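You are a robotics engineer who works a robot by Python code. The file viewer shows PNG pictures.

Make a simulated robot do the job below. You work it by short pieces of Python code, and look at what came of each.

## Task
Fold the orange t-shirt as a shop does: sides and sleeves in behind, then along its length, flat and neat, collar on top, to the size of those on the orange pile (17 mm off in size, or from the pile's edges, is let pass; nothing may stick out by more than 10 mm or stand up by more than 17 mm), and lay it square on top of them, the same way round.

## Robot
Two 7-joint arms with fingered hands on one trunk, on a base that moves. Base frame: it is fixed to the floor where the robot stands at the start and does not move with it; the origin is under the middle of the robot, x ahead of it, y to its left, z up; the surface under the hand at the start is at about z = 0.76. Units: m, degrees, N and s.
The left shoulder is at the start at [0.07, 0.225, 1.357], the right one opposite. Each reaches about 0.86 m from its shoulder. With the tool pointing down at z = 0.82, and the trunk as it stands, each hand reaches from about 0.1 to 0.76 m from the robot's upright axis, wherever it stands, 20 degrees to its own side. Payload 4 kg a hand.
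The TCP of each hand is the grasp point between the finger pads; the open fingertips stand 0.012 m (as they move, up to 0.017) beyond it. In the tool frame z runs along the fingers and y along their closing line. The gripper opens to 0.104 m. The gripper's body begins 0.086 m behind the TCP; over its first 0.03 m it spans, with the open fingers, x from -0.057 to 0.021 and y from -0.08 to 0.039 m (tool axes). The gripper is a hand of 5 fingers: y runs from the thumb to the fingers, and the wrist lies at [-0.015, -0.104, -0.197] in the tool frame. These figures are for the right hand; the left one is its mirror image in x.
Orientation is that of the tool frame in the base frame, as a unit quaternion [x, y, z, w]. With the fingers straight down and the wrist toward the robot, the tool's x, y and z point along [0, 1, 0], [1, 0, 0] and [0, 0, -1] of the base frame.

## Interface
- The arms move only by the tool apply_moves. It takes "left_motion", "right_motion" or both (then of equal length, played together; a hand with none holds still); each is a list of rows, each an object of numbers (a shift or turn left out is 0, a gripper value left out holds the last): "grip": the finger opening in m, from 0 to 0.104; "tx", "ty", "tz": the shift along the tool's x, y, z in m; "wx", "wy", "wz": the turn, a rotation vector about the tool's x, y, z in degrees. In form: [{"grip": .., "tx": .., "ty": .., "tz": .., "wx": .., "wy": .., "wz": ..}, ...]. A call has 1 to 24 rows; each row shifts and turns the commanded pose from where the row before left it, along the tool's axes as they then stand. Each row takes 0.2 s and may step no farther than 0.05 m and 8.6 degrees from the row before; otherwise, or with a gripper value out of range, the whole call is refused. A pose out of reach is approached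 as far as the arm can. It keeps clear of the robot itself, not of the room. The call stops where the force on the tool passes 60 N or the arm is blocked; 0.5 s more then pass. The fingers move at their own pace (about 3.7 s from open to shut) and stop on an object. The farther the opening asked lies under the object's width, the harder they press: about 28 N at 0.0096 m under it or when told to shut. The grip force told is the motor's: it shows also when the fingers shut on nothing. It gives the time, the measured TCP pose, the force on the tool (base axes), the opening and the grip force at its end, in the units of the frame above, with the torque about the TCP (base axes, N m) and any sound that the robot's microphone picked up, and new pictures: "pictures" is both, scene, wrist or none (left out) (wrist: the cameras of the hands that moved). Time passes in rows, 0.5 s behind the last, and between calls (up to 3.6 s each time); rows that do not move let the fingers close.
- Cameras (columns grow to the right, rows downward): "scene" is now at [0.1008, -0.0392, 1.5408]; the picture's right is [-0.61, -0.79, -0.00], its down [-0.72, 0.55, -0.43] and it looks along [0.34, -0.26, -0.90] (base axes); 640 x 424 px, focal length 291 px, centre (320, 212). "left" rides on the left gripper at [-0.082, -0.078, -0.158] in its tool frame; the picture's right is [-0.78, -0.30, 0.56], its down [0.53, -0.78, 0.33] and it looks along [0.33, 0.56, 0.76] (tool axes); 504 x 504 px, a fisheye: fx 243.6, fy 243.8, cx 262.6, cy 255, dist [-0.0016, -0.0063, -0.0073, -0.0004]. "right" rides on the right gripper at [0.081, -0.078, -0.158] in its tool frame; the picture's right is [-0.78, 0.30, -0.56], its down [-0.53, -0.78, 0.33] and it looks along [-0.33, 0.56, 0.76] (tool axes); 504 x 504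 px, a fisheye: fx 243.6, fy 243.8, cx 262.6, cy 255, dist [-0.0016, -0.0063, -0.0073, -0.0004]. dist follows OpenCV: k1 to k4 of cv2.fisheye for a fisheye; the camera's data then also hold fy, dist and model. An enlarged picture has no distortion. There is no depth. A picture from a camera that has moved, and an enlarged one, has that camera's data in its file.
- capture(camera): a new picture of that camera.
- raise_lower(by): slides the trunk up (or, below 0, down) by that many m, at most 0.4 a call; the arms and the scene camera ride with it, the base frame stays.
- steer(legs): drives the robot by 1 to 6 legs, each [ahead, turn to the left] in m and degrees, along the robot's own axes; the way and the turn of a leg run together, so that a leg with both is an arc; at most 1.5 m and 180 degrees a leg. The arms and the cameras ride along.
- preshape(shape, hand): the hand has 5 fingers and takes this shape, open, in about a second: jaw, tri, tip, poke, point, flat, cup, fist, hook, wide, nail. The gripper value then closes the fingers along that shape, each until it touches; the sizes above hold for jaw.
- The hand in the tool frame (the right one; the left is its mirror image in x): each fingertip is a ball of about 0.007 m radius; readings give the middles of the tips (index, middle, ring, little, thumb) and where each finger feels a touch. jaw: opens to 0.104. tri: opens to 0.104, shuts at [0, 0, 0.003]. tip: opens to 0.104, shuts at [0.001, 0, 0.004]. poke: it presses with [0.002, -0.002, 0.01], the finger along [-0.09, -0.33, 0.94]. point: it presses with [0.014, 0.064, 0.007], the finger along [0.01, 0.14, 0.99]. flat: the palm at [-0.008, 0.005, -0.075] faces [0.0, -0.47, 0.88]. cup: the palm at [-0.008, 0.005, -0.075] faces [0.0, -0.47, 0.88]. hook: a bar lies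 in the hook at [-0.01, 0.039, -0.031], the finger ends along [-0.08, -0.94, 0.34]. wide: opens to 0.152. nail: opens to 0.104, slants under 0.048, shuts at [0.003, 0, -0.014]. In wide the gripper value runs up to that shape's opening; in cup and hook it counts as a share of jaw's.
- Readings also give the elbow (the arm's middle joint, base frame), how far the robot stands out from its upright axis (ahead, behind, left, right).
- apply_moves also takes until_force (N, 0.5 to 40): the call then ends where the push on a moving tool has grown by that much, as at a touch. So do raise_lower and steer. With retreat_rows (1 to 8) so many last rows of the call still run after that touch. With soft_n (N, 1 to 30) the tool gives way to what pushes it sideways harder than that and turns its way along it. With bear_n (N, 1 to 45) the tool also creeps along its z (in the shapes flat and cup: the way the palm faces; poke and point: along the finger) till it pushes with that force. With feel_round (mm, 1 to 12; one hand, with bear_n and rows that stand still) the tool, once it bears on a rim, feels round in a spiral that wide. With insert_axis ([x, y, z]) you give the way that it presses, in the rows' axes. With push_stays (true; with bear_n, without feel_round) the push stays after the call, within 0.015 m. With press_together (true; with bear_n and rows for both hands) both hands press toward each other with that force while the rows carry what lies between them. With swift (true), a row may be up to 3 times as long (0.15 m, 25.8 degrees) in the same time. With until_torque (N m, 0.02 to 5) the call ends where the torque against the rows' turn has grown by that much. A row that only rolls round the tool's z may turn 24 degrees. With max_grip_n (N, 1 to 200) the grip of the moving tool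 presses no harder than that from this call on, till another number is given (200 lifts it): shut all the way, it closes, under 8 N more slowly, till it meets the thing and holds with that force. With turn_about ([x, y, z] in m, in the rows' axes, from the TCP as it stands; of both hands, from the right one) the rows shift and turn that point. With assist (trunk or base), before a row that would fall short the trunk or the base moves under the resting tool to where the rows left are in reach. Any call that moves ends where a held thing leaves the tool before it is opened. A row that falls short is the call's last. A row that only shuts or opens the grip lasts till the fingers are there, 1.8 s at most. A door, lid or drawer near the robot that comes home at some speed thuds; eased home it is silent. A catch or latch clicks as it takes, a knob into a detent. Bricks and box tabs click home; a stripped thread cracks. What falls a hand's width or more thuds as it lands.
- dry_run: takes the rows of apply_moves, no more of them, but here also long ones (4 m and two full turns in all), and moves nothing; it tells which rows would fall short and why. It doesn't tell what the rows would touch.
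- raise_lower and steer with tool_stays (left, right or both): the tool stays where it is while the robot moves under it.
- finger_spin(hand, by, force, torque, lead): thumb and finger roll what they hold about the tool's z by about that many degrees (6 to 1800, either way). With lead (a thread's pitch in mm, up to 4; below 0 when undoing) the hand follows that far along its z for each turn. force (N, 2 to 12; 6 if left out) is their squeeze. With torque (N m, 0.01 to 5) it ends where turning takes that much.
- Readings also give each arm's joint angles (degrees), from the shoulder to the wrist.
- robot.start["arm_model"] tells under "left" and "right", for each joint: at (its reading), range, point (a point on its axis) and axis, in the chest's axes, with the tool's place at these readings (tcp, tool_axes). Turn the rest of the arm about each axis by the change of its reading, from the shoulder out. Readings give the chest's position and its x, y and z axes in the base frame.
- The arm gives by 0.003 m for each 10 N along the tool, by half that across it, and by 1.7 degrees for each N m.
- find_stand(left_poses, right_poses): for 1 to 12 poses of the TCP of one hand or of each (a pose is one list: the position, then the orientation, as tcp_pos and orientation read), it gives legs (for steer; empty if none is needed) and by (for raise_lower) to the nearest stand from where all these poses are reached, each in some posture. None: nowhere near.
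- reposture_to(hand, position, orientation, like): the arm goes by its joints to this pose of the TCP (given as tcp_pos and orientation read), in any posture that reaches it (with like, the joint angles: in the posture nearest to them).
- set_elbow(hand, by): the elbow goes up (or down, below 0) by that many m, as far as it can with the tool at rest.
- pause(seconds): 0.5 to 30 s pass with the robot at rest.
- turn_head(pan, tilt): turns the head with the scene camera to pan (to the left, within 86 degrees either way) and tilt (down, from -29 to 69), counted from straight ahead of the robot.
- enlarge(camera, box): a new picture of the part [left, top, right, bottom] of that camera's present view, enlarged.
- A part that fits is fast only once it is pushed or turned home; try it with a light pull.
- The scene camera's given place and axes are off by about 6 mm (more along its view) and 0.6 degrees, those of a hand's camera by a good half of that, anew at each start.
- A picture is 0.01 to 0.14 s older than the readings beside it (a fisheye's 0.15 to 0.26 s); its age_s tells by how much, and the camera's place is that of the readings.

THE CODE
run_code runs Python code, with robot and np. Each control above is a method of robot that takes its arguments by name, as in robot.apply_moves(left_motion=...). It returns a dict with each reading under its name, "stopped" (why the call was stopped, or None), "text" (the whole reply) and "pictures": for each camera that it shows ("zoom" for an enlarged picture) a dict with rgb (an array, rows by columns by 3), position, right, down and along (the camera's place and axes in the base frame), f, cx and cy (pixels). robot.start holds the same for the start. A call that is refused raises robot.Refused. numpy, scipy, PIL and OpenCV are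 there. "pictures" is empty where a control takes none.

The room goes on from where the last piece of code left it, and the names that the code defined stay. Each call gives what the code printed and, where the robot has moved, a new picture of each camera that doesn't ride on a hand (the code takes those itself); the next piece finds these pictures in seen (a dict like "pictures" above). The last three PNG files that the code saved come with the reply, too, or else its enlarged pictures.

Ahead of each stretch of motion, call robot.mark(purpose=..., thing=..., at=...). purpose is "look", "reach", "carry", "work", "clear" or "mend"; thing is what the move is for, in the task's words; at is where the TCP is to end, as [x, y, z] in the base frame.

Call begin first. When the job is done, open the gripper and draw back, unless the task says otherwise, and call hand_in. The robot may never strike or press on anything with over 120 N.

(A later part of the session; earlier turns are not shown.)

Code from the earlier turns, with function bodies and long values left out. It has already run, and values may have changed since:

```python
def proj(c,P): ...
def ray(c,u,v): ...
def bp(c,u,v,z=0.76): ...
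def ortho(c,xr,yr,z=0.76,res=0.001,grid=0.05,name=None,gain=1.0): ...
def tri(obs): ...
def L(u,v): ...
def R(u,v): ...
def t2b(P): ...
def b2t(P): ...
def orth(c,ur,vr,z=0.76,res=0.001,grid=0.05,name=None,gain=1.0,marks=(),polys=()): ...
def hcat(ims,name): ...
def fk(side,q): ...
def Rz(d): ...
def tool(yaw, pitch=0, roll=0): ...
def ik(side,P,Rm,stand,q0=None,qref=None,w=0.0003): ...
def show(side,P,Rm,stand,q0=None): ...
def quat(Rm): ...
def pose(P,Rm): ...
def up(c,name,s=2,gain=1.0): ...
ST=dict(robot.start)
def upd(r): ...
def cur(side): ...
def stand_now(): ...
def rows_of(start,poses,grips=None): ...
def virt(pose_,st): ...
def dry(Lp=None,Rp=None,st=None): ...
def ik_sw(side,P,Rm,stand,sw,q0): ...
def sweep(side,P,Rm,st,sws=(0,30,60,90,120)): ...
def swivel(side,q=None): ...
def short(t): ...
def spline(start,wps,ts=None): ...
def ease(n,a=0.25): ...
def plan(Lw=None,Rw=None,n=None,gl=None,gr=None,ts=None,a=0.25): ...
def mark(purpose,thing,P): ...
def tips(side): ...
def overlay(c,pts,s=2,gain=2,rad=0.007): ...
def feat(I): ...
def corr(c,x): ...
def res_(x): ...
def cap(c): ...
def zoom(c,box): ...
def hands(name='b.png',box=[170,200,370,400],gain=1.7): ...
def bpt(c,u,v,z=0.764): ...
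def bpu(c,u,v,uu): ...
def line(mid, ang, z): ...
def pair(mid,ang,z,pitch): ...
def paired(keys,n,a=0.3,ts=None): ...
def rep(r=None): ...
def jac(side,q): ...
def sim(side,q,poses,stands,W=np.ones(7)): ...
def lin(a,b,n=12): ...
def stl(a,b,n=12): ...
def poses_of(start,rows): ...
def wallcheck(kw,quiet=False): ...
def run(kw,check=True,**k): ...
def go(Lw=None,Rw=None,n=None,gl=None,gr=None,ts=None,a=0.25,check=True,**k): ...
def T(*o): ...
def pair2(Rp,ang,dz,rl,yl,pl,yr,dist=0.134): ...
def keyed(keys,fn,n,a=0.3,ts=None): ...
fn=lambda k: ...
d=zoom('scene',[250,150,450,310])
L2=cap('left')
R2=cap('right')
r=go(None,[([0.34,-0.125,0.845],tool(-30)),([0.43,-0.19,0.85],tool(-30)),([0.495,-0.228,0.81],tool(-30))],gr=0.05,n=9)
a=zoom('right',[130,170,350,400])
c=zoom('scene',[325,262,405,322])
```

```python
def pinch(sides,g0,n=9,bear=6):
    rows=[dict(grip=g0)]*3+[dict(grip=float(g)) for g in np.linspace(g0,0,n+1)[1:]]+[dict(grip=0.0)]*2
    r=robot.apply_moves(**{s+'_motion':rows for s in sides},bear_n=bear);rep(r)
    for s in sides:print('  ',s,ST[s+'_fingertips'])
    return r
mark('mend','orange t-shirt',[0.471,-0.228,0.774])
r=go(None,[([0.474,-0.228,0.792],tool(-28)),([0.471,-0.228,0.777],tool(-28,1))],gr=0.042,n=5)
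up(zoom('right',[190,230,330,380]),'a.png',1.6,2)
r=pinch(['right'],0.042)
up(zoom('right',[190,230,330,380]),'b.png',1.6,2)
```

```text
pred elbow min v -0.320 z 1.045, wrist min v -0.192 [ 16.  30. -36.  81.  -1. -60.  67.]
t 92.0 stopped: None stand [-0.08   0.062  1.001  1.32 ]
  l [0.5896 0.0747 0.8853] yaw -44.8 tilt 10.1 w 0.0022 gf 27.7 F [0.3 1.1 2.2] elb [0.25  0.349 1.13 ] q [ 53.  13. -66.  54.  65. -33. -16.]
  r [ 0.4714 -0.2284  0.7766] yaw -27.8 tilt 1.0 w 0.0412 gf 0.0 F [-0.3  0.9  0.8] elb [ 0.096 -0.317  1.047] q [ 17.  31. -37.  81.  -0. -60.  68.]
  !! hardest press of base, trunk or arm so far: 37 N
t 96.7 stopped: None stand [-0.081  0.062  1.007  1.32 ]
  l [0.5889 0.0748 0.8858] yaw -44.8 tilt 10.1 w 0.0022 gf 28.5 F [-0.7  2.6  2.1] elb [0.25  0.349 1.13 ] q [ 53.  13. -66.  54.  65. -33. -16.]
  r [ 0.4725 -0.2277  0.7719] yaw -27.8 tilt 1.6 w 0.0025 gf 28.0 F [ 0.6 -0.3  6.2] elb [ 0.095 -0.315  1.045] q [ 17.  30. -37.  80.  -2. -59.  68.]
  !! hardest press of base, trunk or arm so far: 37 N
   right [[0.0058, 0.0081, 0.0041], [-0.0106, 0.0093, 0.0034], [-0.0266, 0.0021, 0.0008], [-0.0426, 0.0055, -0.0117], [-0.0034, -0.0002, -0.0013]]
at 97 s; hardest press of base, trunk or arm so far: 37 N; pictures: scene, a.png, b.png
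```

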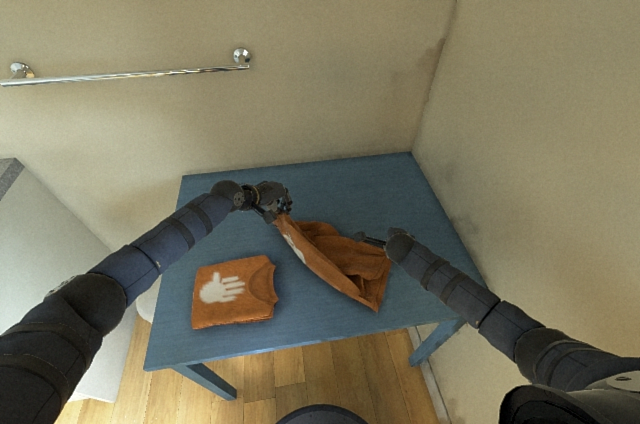

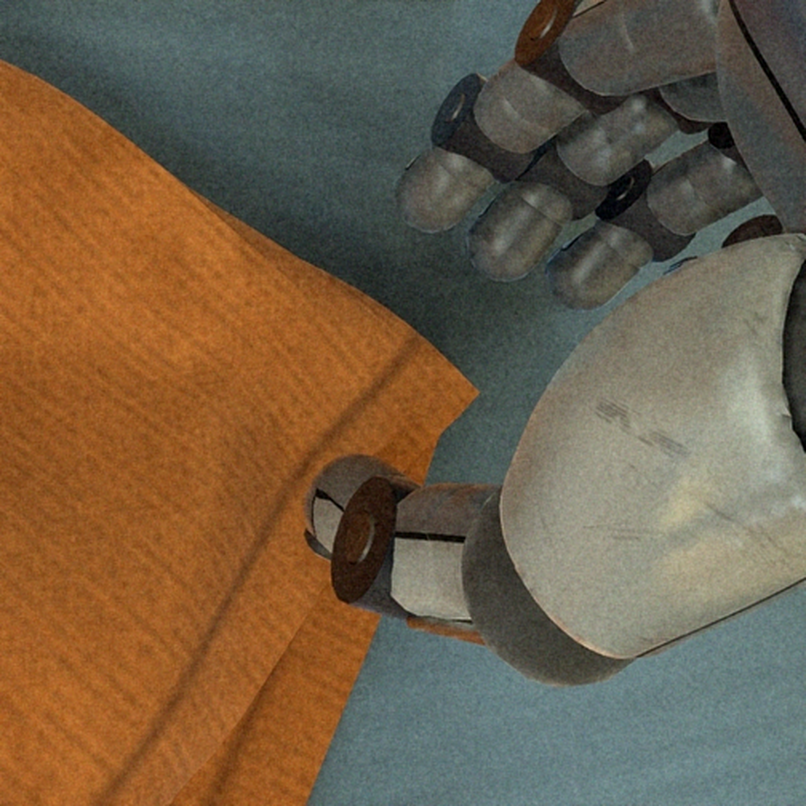

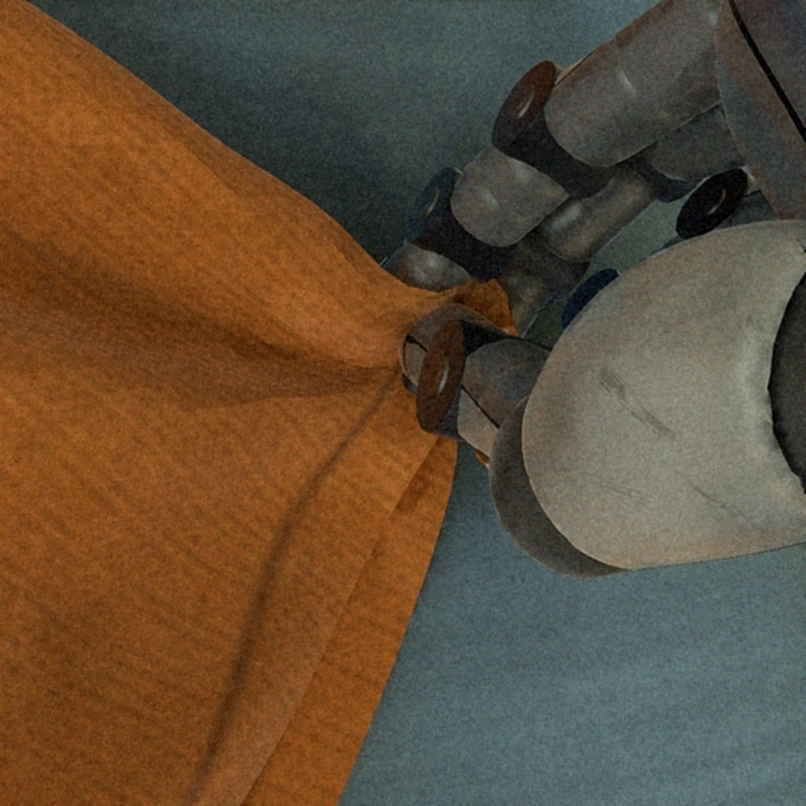

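```python
mark('mend','orange t-shirt',[0.49,-0.255,1.09])
Lw=[([0.585,0.085,0.96],tool(-42,14)),([0.56,0.125,1.09],tool(-36,22))]
Rw=[([0.48,-0.245,0.92],tool(-25,8)),([0.49,-0.255,1.09],tool(-22,20))]
kw=plan(Lw,Rw,n=15,ts=[0,0.45,1],a=0.35)
r=run(kw)
R2=cap('right');d=zoom('scene',[230,100,470,310]);up(d,'b.png',2,1.4);L2=cap('left');hcat([up(L2,None,1.6,1.5),up(R2,None,1.6,1.5)],'c.png')
```

```text
pred elbow min v -0.399 z 1.046, wrist min v -0.207 [ 27.  48. -26. 121.   9. -85.  58.]
Traceback (most recent call last):
  File "code54", line 6, in <module>
    r=run(kw)
  File "code32", line 17, in run
    if not wallcheck(kw):raise RuntimeError('wall')
                         ^^^^^^^^^^^^^^^^^^^^^^^^^^
RuntimeError: wall
at 97 s; hardest press of base, trunk or arm so far: 37 N; pictures: scene
```

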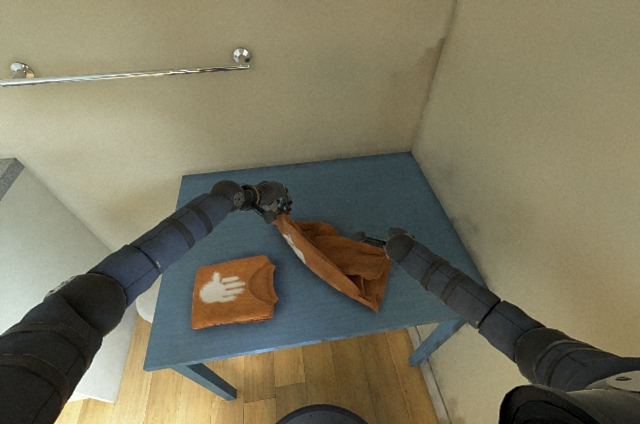

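```python
print(swivel('right'));sweep('right',*cur('right'),stand_now(),(0,10,20,30,40))
for sw in (0,10,20):print(ik_sw('right',*cur('right'),stand_now(),sw,np.array(ST['right_joint angles']))[2])
e0=b2t(ST['right_elbow'])[2];e1=ik_sw('right',*cur('right'),stand_now(),12,np.array(ST['right_joint angles']))[2][2]
r=robot.set_elbow(hand='right',by=float(e1-e0));rep(r);print(swivel('right'))
kw=plan(Lw,Rw,n=15,ts=[0,0.45,1],a=0.35)
r=run(kw)
R2=cap('right');d=zoom('scene',[230,100,470,310]);up(d,'b.png',2,1.4);L2=cap('left');hcat([up(L2,None,1.6,1.5),up(R2,None,1.6,1.5)],'c.png')
```

```text
49.78519736557778
   r 0 [  8.   1.   5.  80. -18. -53.  30.] e 0.000 [ 0.06 -0.17  1.  ] margin 24
   r 10 [  8.   7.  -2.  80. -15. -55.  37.] e 0.000 [ 0.06 -0.2   1.  ] margin 30
   r 20 [  9.  13. -10.  80. -12. -57.  45.] e 0.000 [ 0.06 -0.23  1.  ] margin 36
   r 30 [ 10.  19. -19.  80.  -8. -58.  53.] e 0.000 [ 0.07 -0.26  1.01] margin 42
   r 40 [ 13.  25. -27.  80.  -5. -58.  61.] e 0.000 [ 0.08 -0.29  1.03] margin 48
[ 0.0598 -0.1666  0.9963]
[ 0.0592 -0.1996  0.9985]
[ 0.0626 -0.2319  1.0047]
t 101.6 stopped: None stand [-0.08   0.063  1.001  1.32 ]
  l [0.5892 0.0754 0.8858] yaw -44.8 tilt 10.1 w 0.0022 gf 28.1 F [-0.8  2.8  0.7] elb [0.25  0.349 1.131] q [ 53.  13. -66.  54.  65. -33. -16.]
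  r [ 0.4724 -0.2281  0.7718] yaw -27.8 tilt 1.5 w 0.0022 gf 27.7 F [-0.2 -0.1  6. ] elb [ 0.062 -0.22   1.002] q [  8.  11.  -7.  80. -13. -56.  42.]
  !! hardest press of base, trunk or arm so far: 37 N
16.384975336396337
  pred elbow min v -0.276 z 1.002, wrist min v -0.207 [ 18.  21.  -3. 121.  -4. -87.  28.]
t 105.0 stopped: None stand [-0.08   0.062  1.001  1.32 ]
  l [0.5603 0.1239 1.0893] yaw -36.3 tilt 21.6 w 0.0022 gf 28.5 F [0.4 1.6 0.2] elb [0.224 0.457 1.165] q [ 55.  33. -56.  96.  45. -48.  18.]
  r [ 0.49   -0.2544  1.087 ] yaw -22.0 tilt 19.6 w 0.0003 gf 28.0 F [ 0.   0.2 -1. ] elb [ 0.109 -0.282  1.035] q [ 18.  22.  -4. 121.  -4. -87.  30.]
  !! hardest press of base, trunk or arm so far: 37 N
at 106 s; hardest press of base, trunk or arm so far: 37 N; pictures: scene, b.png, c.png
```

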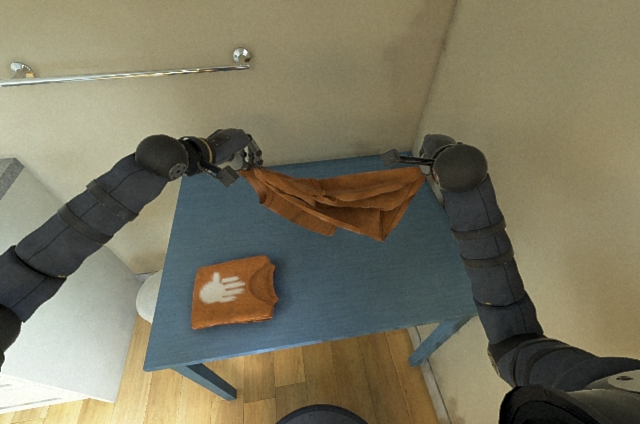

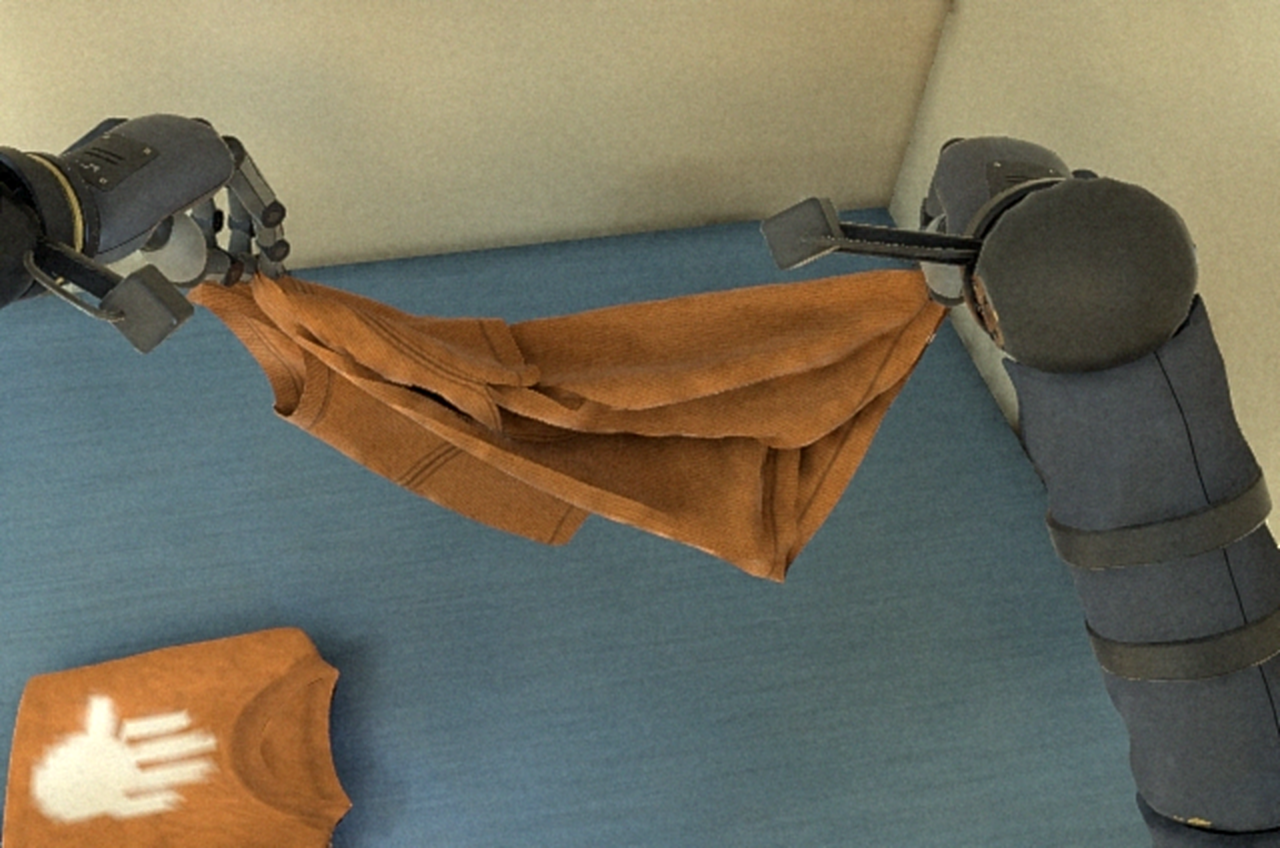

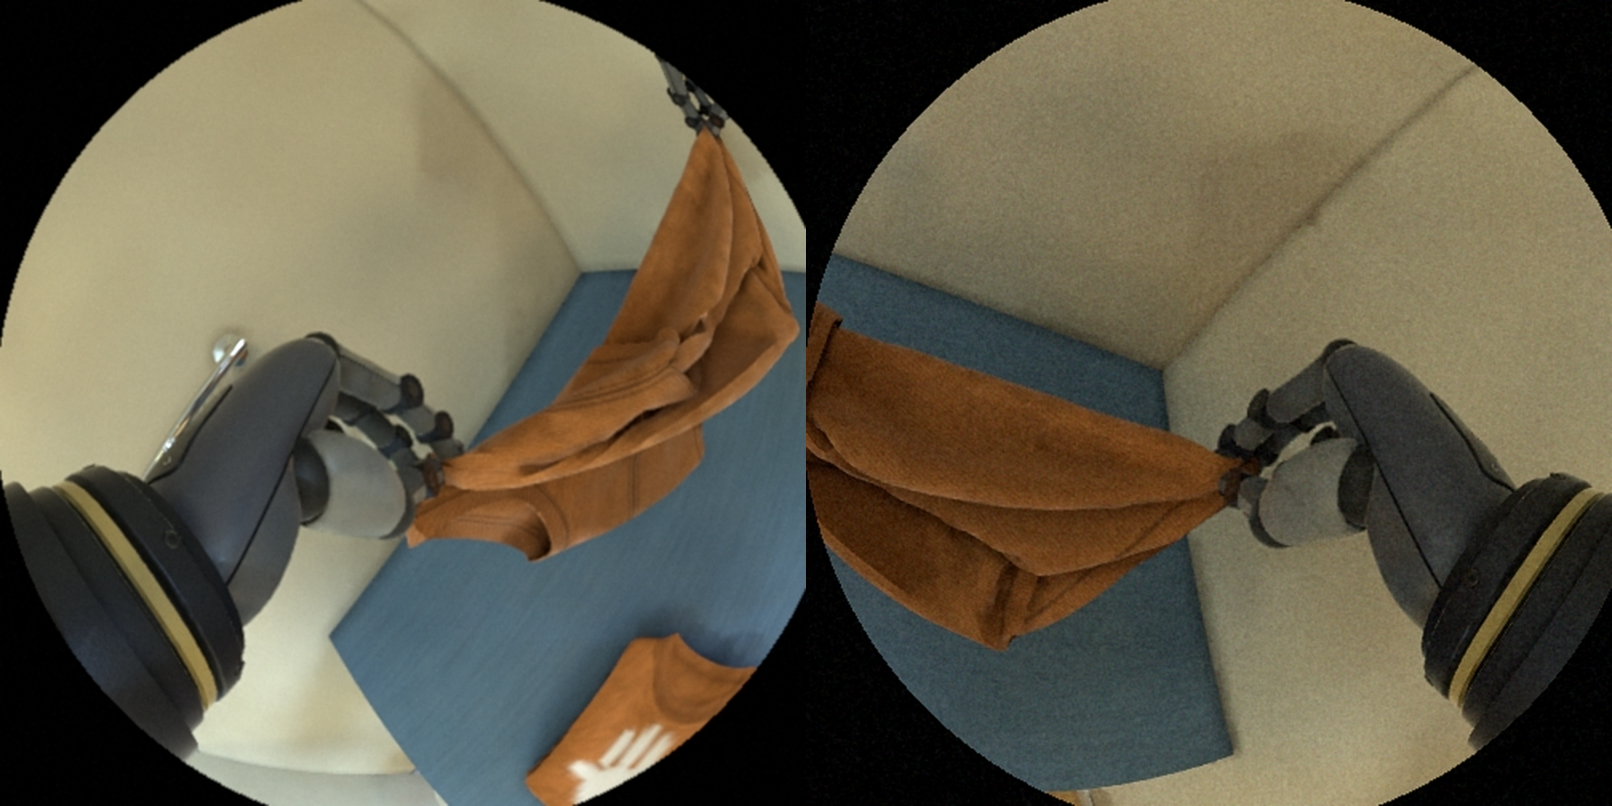

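```python
d=zoom('scene',[300,155,440,250]);up(d,'a.png',2,1.7)
a=zoom('left',[370,70,504,280]);up(a,'b.png',2,1.5)
b=zoom('right',[0,200,290,420]);up(b,'c.png',2,1.8)
```

```text
at 111 s; hardest press of base, trunk or arm so far: 37 N; pictures: a.png, b.png, c.png
```

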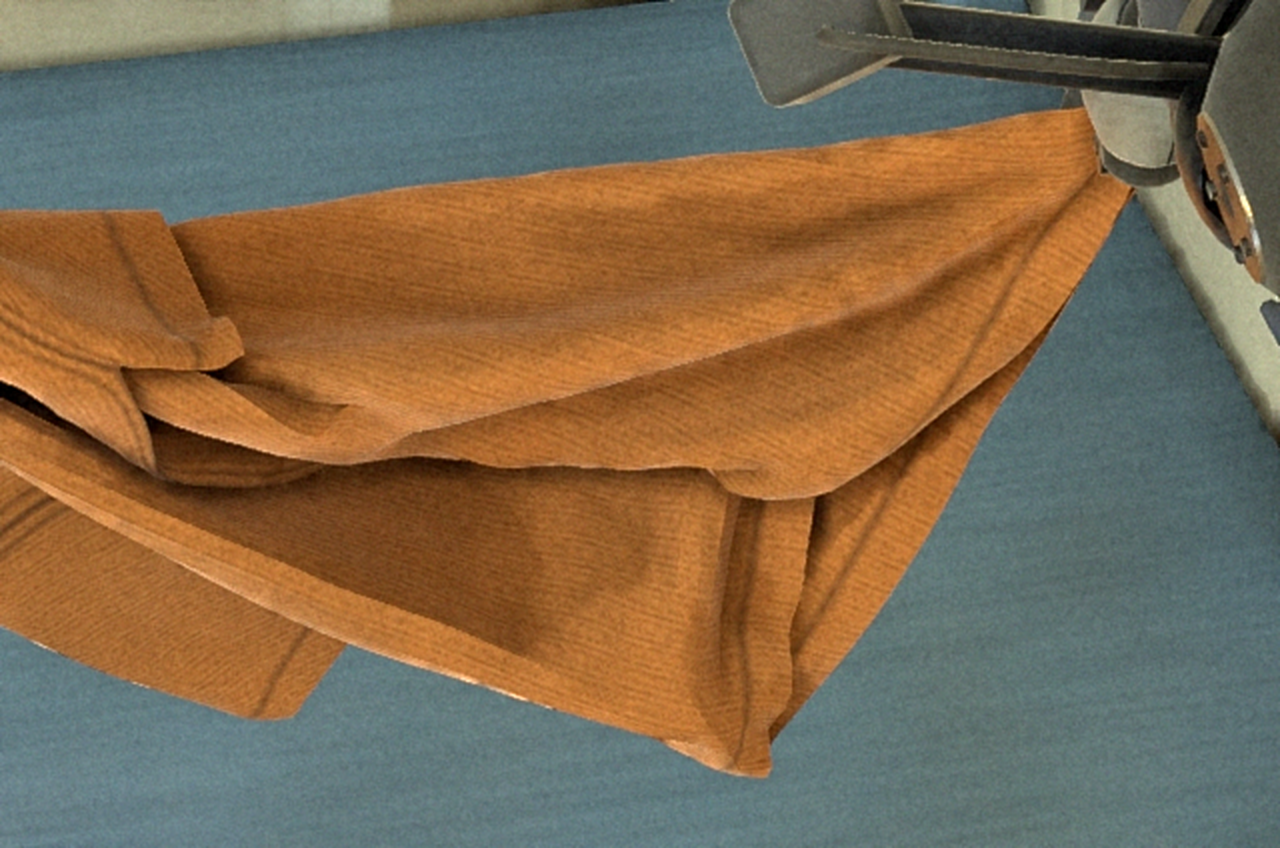

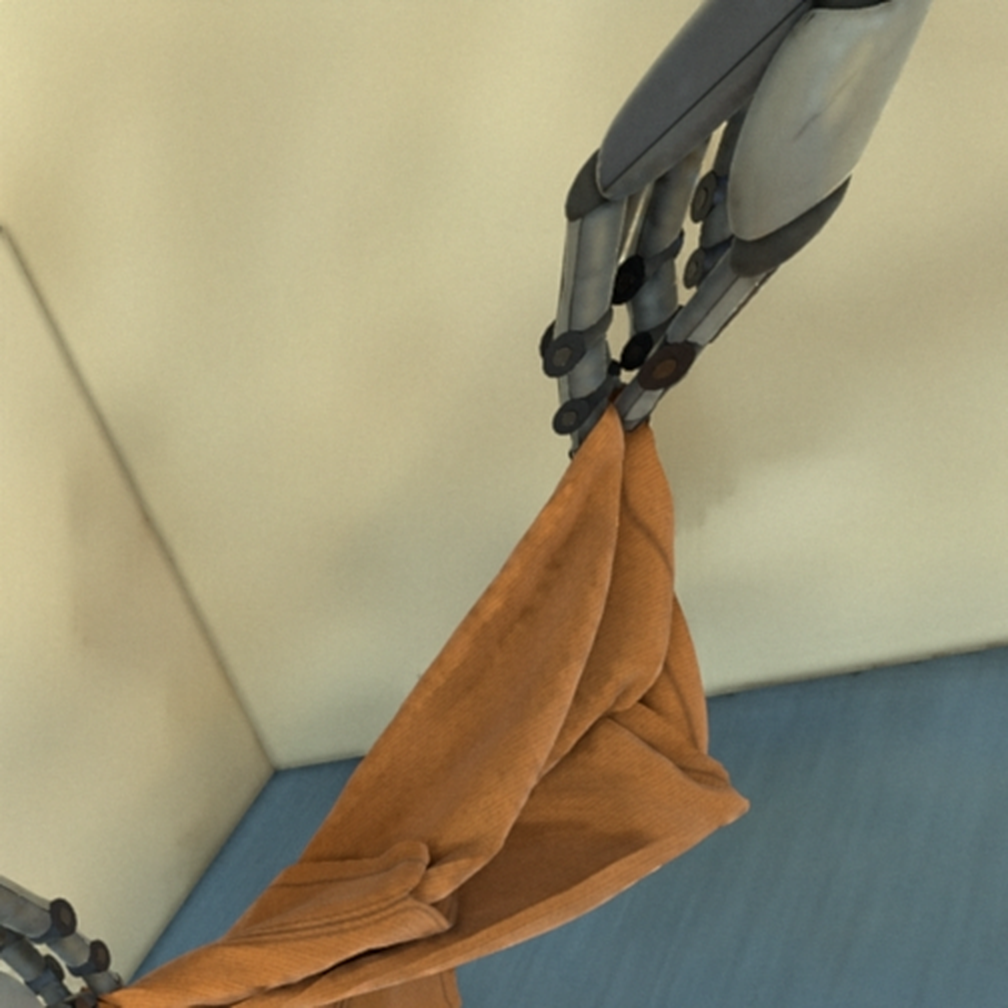

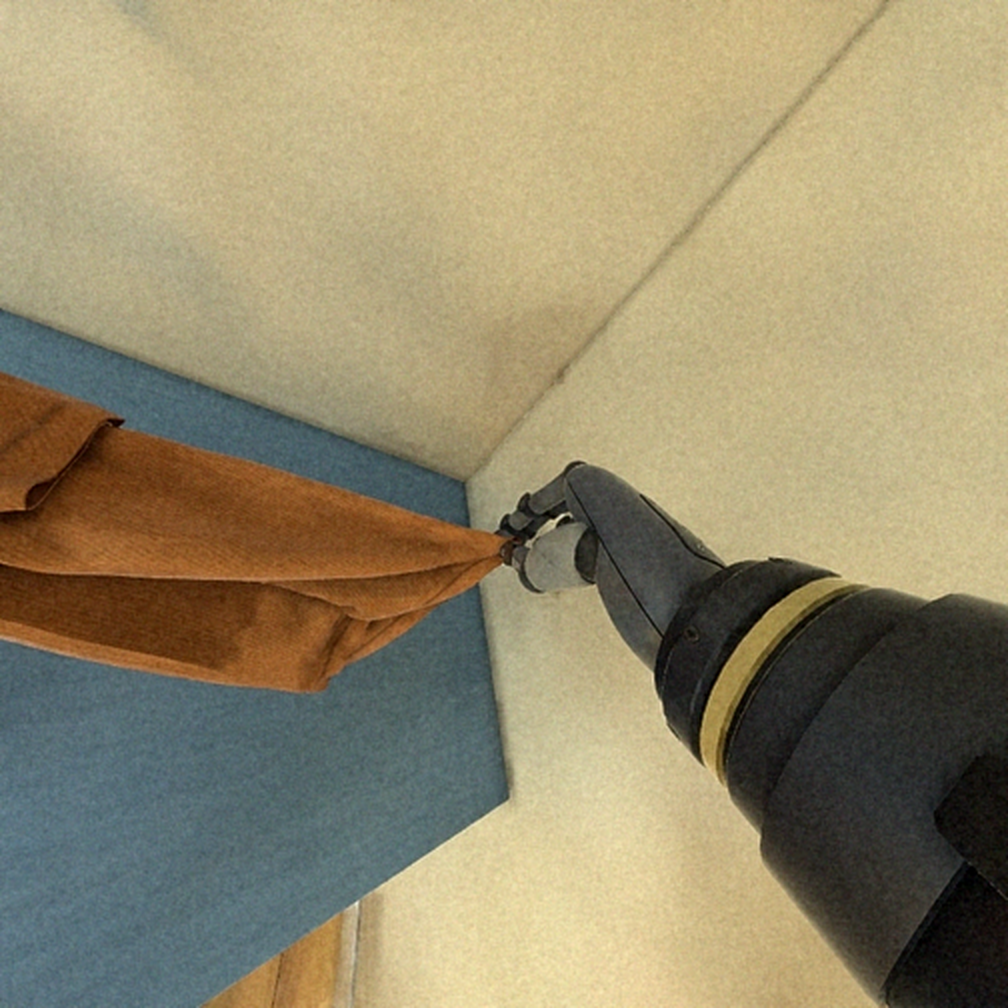

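```python
mark('mend','orange t-shirt',[0.50,-0.24,1.2])
r=go([([0.56,0.0,1.04],tool(-45,20)),([0.57,-0.085,0.98],tool(-50,15))],[([0.495,-0.25,1.15],tool(-22,26)),([0.50,-0.235,1.20],tool(-22,32))],n=10,ts=[0,0.55,1],a=0.35)
R2=cap('right');d=zoom('scene',[290,90,480,300]);up(d,'b.png',2,1.4);L2=cap('left');hcat([up(L2,None,1.6,1.5),up(R2,None,1.6,1.5)],'c.png')
```

```text
pred elbow min v -0.283 z 1.035, wrist min v -0.206 [ 29.  22.  -8. 127.  -9. -92.  28.]
t 113.6 stopped: None stand [-0.08   0.062  1.001  1.32 ]
  l [ 0.5704 -0.0856  0.9814] yaw -50.2 tilt 15.6 w 0.0022 gf 27.5 F [0.  2.  1.5] elb [0.273 0.27  1.158] q [ 59.  -1. -68.  57.  52. -37.   0.]
  r [ 0.5001 -0.2349  1.1997] yaw -22.2 tilt 32.2 w 0.0003 gf 27.7 F [-0.1 -1.3 -1.4] elb [ 0.162 -0.278  1.061] q [ 29.  22.  -9. 127.  -9. -92.  29.]
  !! hardest press of base, trunk or arm so far: 37 N
at 114 s; hardest press of base, trunk or arm so far: 37 N; pictures: scene, b.png, c.png
```

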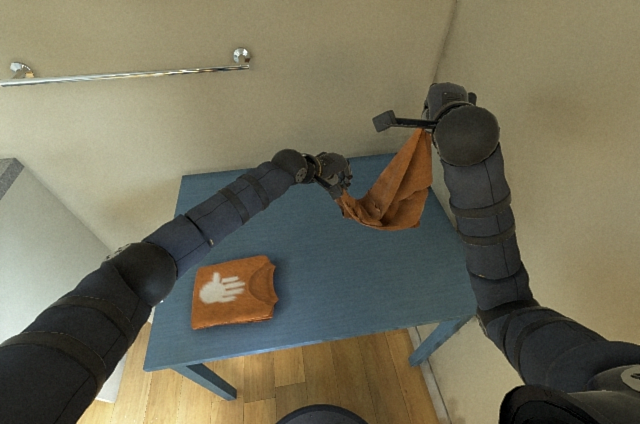

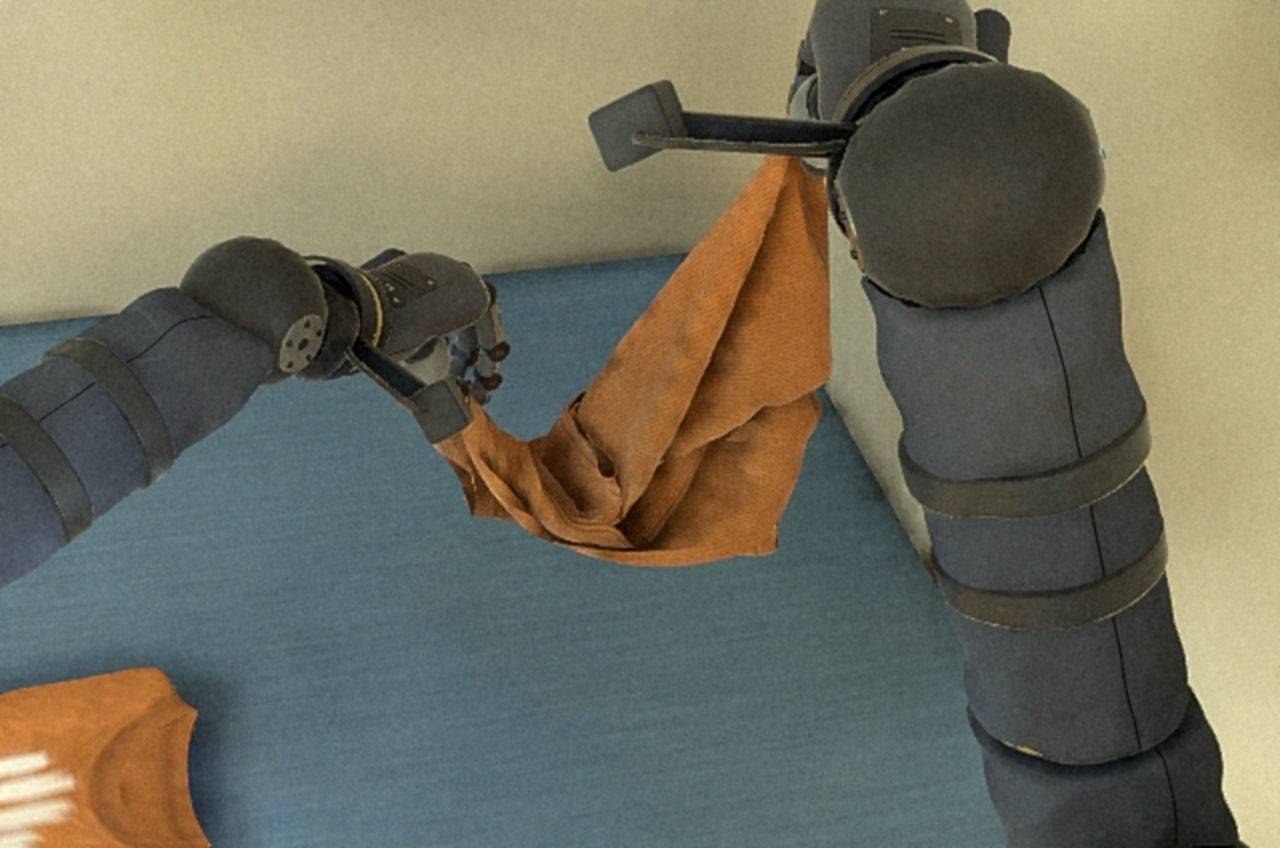

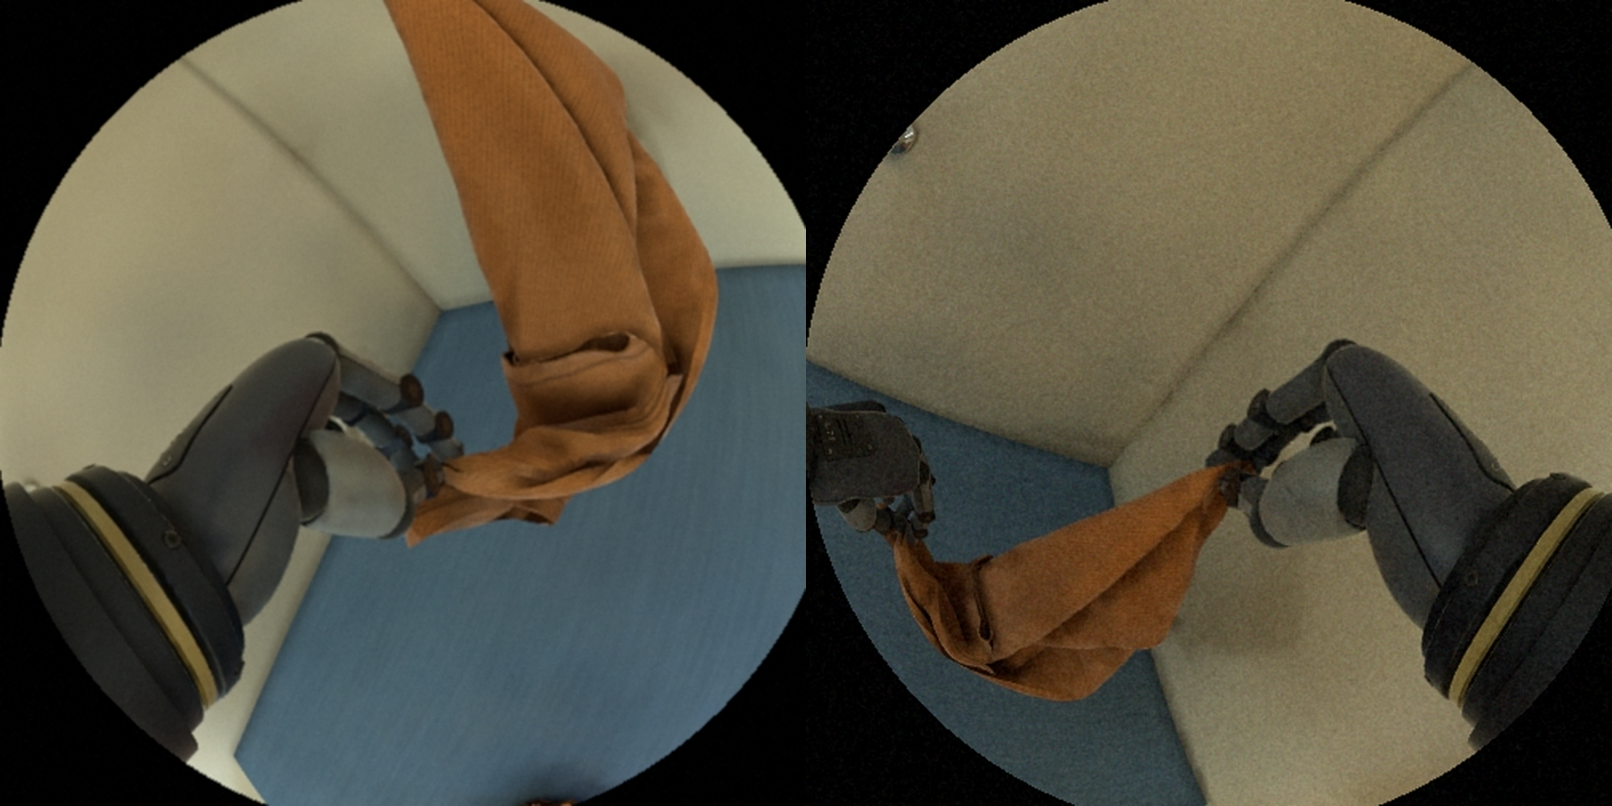

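```python
mark('mend','orange t-shirt',[0.555,-0.255,0.785])
r=go([([0.52,0.03,1.01],tool(-42,16)),([0.53,0.075,0.95],tool(-40,13)),([0.575,0.105,0.875],tool(-40,10))],
     [([0.44,-0.265,1.04],tool(-22,18)),([0.47,-0.265,0.90],tool(-22,8)),([0.555,-0.258,0.79],tool(-22,0))],n=20,ts=[0,0.4,0.7,1],a=0.3)
d=zoom('scene',[260,180,440,320]);up(d,'b.png',2,1.5);L2=cap('left');R2=cap('right');hcat([up(L2,None,1.6,1.5),up(R2,None,1.6,1.5)],'c.png')
```

```text
pred elbow min v -0.295 z 1.013, wrist min v -0.233 [ 24.  14.  -9.  61.  -1. -51.  31.]
t 119.0 stopped: None stand [-0.08   0.062  1.001  1.32 ]
  l [0.5741 0.105  0.8759] yaw -40.0 tilt 9.9 w 0.0022 gf 27.9 F [0.7 2.9 1.1] elb [0.235 0.383 1.124] q [ 51.  19. -69.  63.  55. -32.  -1.]
  r [ 0.5552 -0.2577  0.7898] yaw -21.9 tilt 0.3 w 0.0003 gf 28.3 F [-1.8 -0.3  0.6] elb [ 0.145 -0.234  1.035] q [ 24.  14.  -8.  61.  -2. -51.  30.]
  !! hardest press of base, trunk or arm so far: 37 N
at 119 s; hardest press of base, trunk or arm so far: 37 N; pictures: scene, b.png, c.png
```

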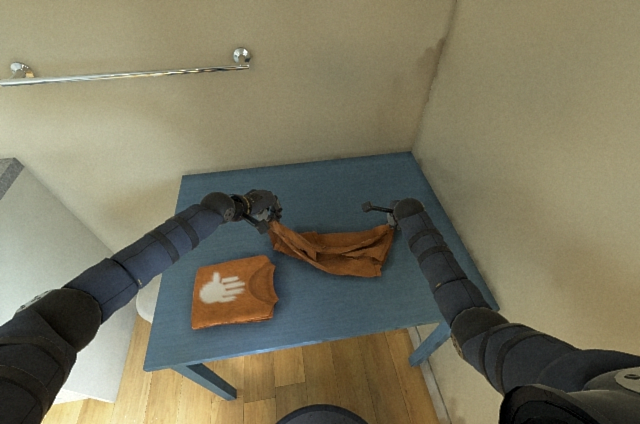

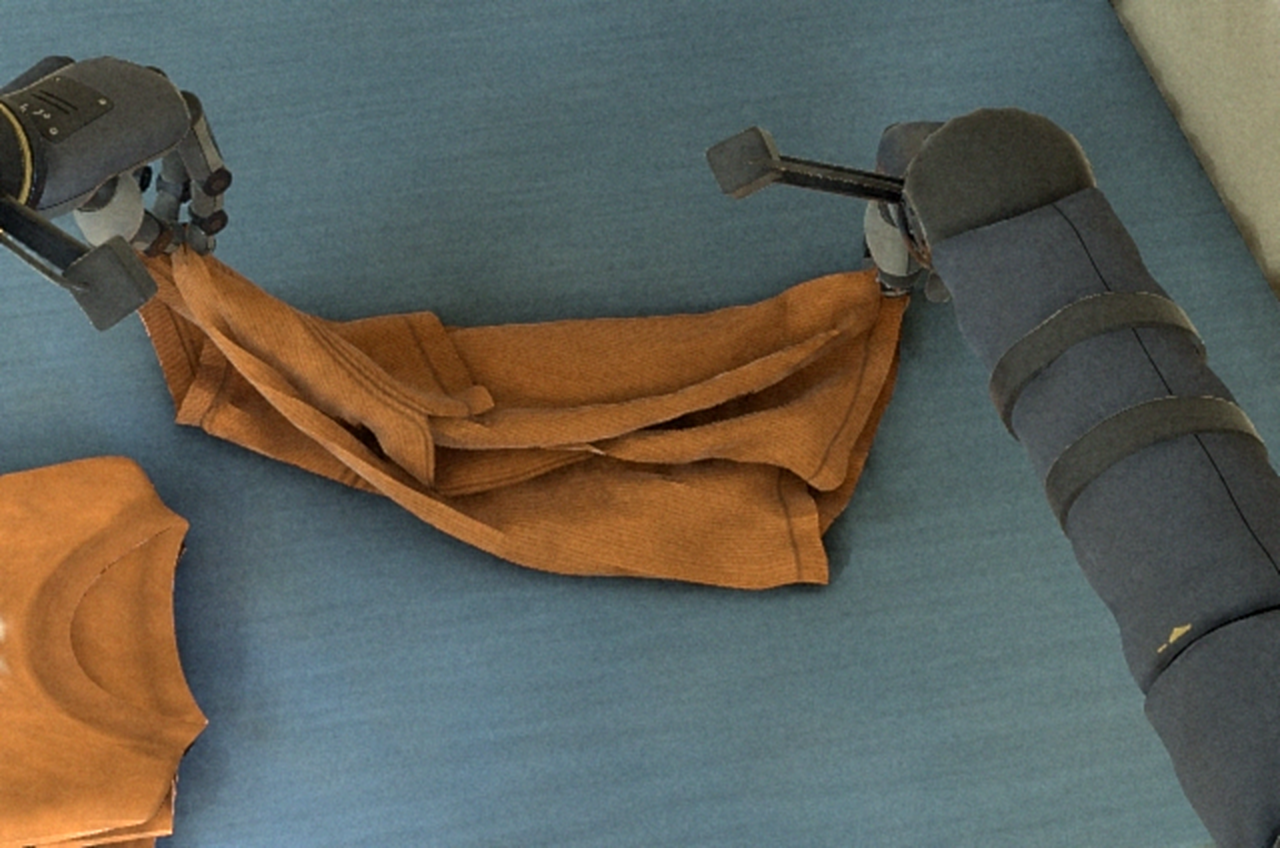

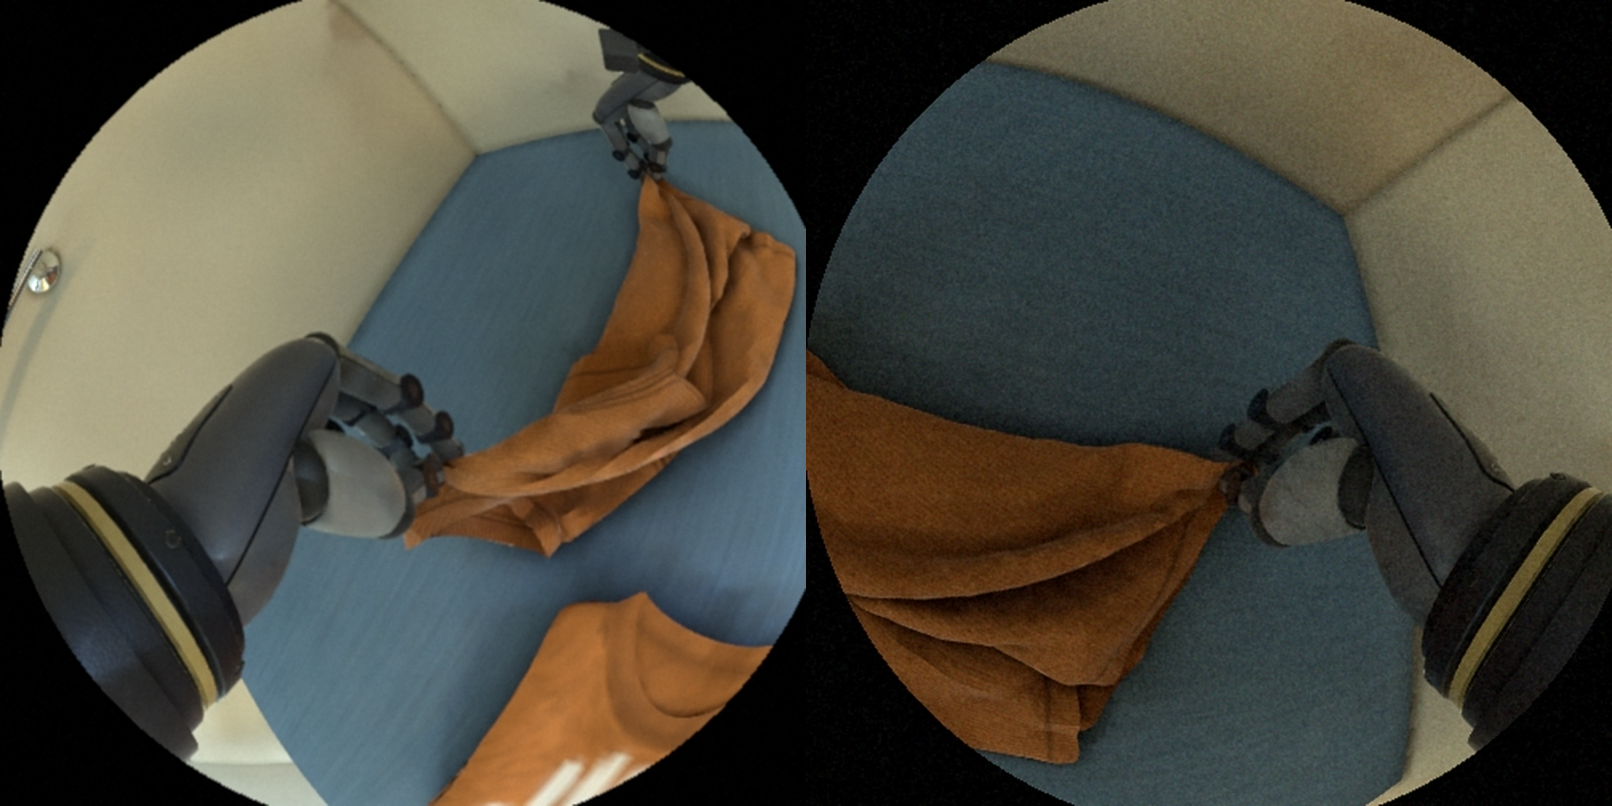

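```python
print(bpt(d,810/2,490/2,0.77),bpt(d,828/2,583/2,0.765),bpt(d,838/2,488/2,0.775),bpt(d,590/2,453/2,0.772),bpt(d,450/2,494/2,0.772))
r=robot.apply_moves(right_motion=[dict(grip=0.025)]);rep(r)
mark('mend','orange t-shirt',[0.43,-0.17,0.785])
r=go(None,[([0.545,-0.255,0.825],tool(-20)),([0.47,-0.20,0.845],tool(-15)),([0.42,-0.175,0.82],tool(-10))],gr=0.034,n=8)
a=zoom('right',[110,150,350,400]);orth(a,(0.36,0.60),(-0.29,-0.02),z=0.77,res=0.00025,grid=0.02,gain=2,marks=tips('right'),name='a.png')
up(zoom('right',[180,200,300,330]),'b.png',2,2)
```

```text
[ 0.4514 -0.1914  0.77  ] [ 0.4039 -0.1872  0.765 ] [ 0.4476 -0.2036  0.775 ] [ 0.4876 -0.0886  0.772 ] [ 0.4755 -0.0163  0.772 ]
t 120.2 stopped: None stand [-0.08   0.062  1.001  1.32 ]
  l [0.5739 0.105  0.8757] yaw -40.0 tilt 9.8 w 0.0022 gf 28.1 F [0.8 3.2 1.2] elb [0.235 0.383 1.124] q [ 51.  19. -69.  63.  55. -32.  -1.]
  r [ 0.5551 -0.2578  0.7901] yaw -21.9 tilt 0.3 w 0.0246 gf 0.0 F [-1.8 -0.3  0.7] elb [ 0.145 -0.234  1.035] q [ 24.  14.  -8.  61.  -2. -51.  30.]
  !! hardest press of base, trunk or arm so far: 37 N
  pred elbow min v -0.247 z 1.001, wrist min v -0.234 [ -0.  16. -12. 100.  -1. -63.  28.]
t 122.2 stopped: None stand [-0.08   0.062  1.001  1.32 ]
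  l [0.574  0.1051 0.8758] yaw -40.0 tilt 9.8 w 0.0022 gf 27.8 F [1.2 3.2 0.4] elb [0.235 0.383 1.124] q [ 51.  19. -69.  63.  55. -32.  -1.]
  r [ 0.4193 -0.1751  0.8198] yaw -9.8 tilt 0.3 w 0.033 gf 0.0 F [-0.6 -0.9  1.9] elb [ 0.014 -0.249  1.002] q [ -0.  16. -12. 100.  -1. -63.  28.]
  !! hardest press of base, trunk or arm so far: 37 N
at 122 s; hardest press of base, trunk or arm so far: 37 N; pictures: scene, a.png, b.png
```

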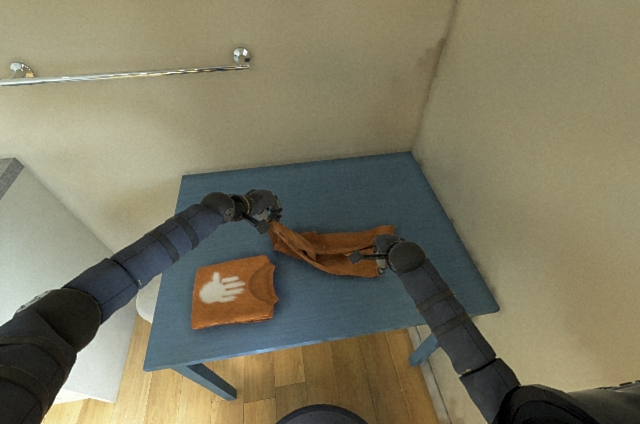

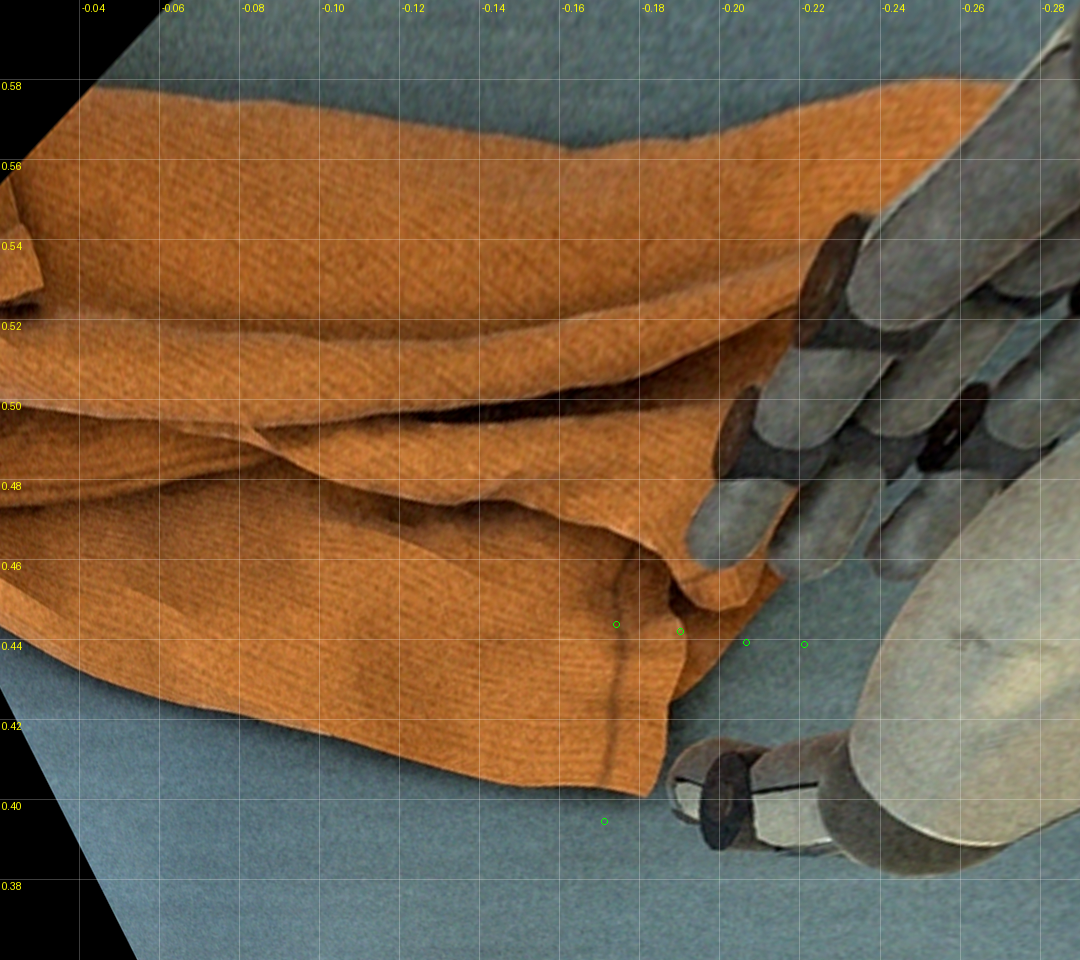

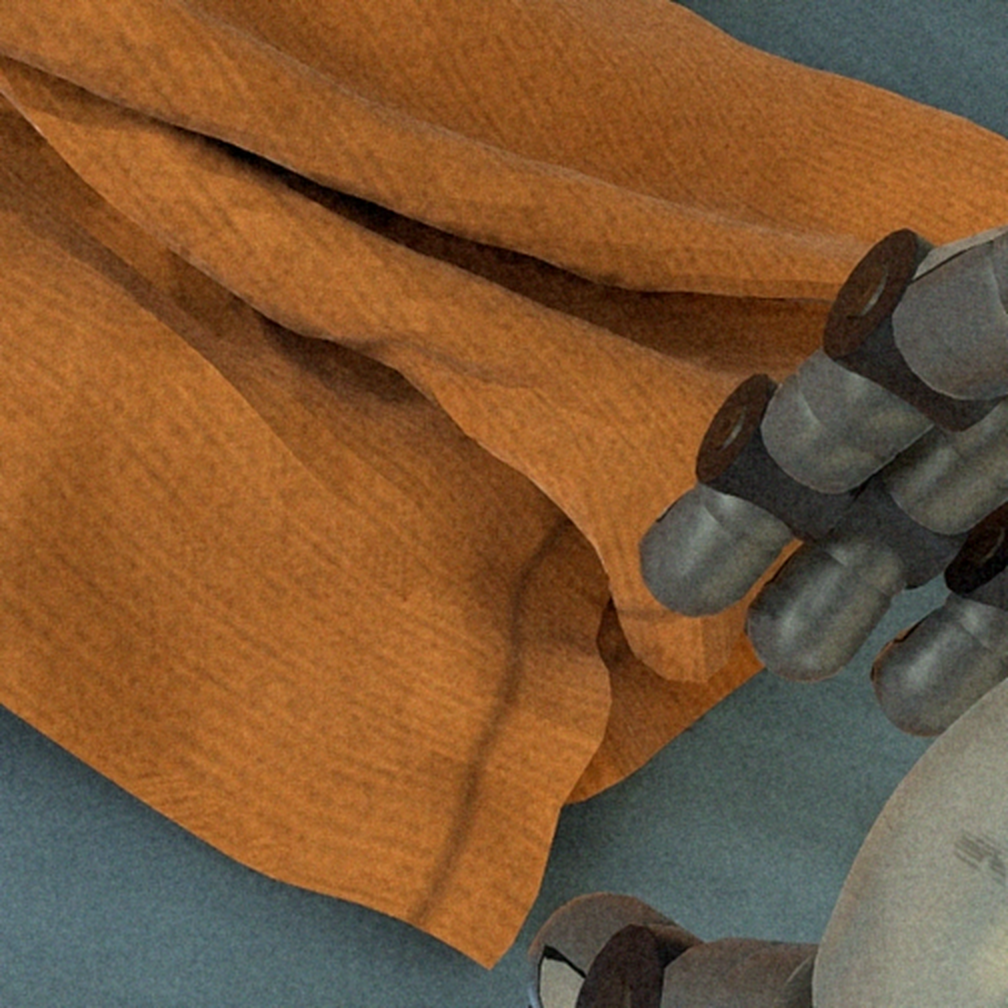

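```python
RS=tool(-12,24);th=np.array([0.0,-0.031,0.003])
def at_thumb(P,Rm,t=th):return np.array(P)-Rm@t
mark('mend','orange t-shirt',at_thumb([0.52,-0.20,0.783],RS))
r=go(None,[(at_thumb([0.425,-0.178,0.79],RS),RS),(at_thumb([0.445,-0.183,0.781],RS),RS),(at_thumb([0.522,-0.203,0.782],RS),RS)],gr=0.046,n=14,ts=[0,0.35,0.5,1],a=0.2)
a=zoom('right',[150,200,350,400]);up(a,'b.png',2,2)
up(zoom('left',[400,110,504,240]),'a.png',2,1.5)
```

```text
pred elbow min v -0.248 z 0.992, wrist min v -0.187 [ 10.  10.  -8.  72. -26. -26.  43.]
t 125.3 stopped: None stand [-0.08   0.062  1.001  1.32 ]
  l [0.5738 0.105  0.8758] yaw -40.0 tilt 9.8 w 0.0022 gf 28.5 F [0.2 2.5 1.3] elb [0.235 0.383 1.124] q [ 51.  19. -69.  63.  55. -32.  -1.]
  r [ 0.5494 -0.2089  0.7979] yaw -11.9 tilt 23.9 w 0.0445 gf 0.0 F [-1.4 -0.2 -0.6] elb [ 0.075 -0.231  1.007] q [ 11.  13. -14.  72. -27. -28.  50.]
  !! hardest press of base, trunk or arm so far: 37 N
at 126 s; hardest press of base, trunk or arm so far: 37 N; pictures: scene, b.png, a.png
```

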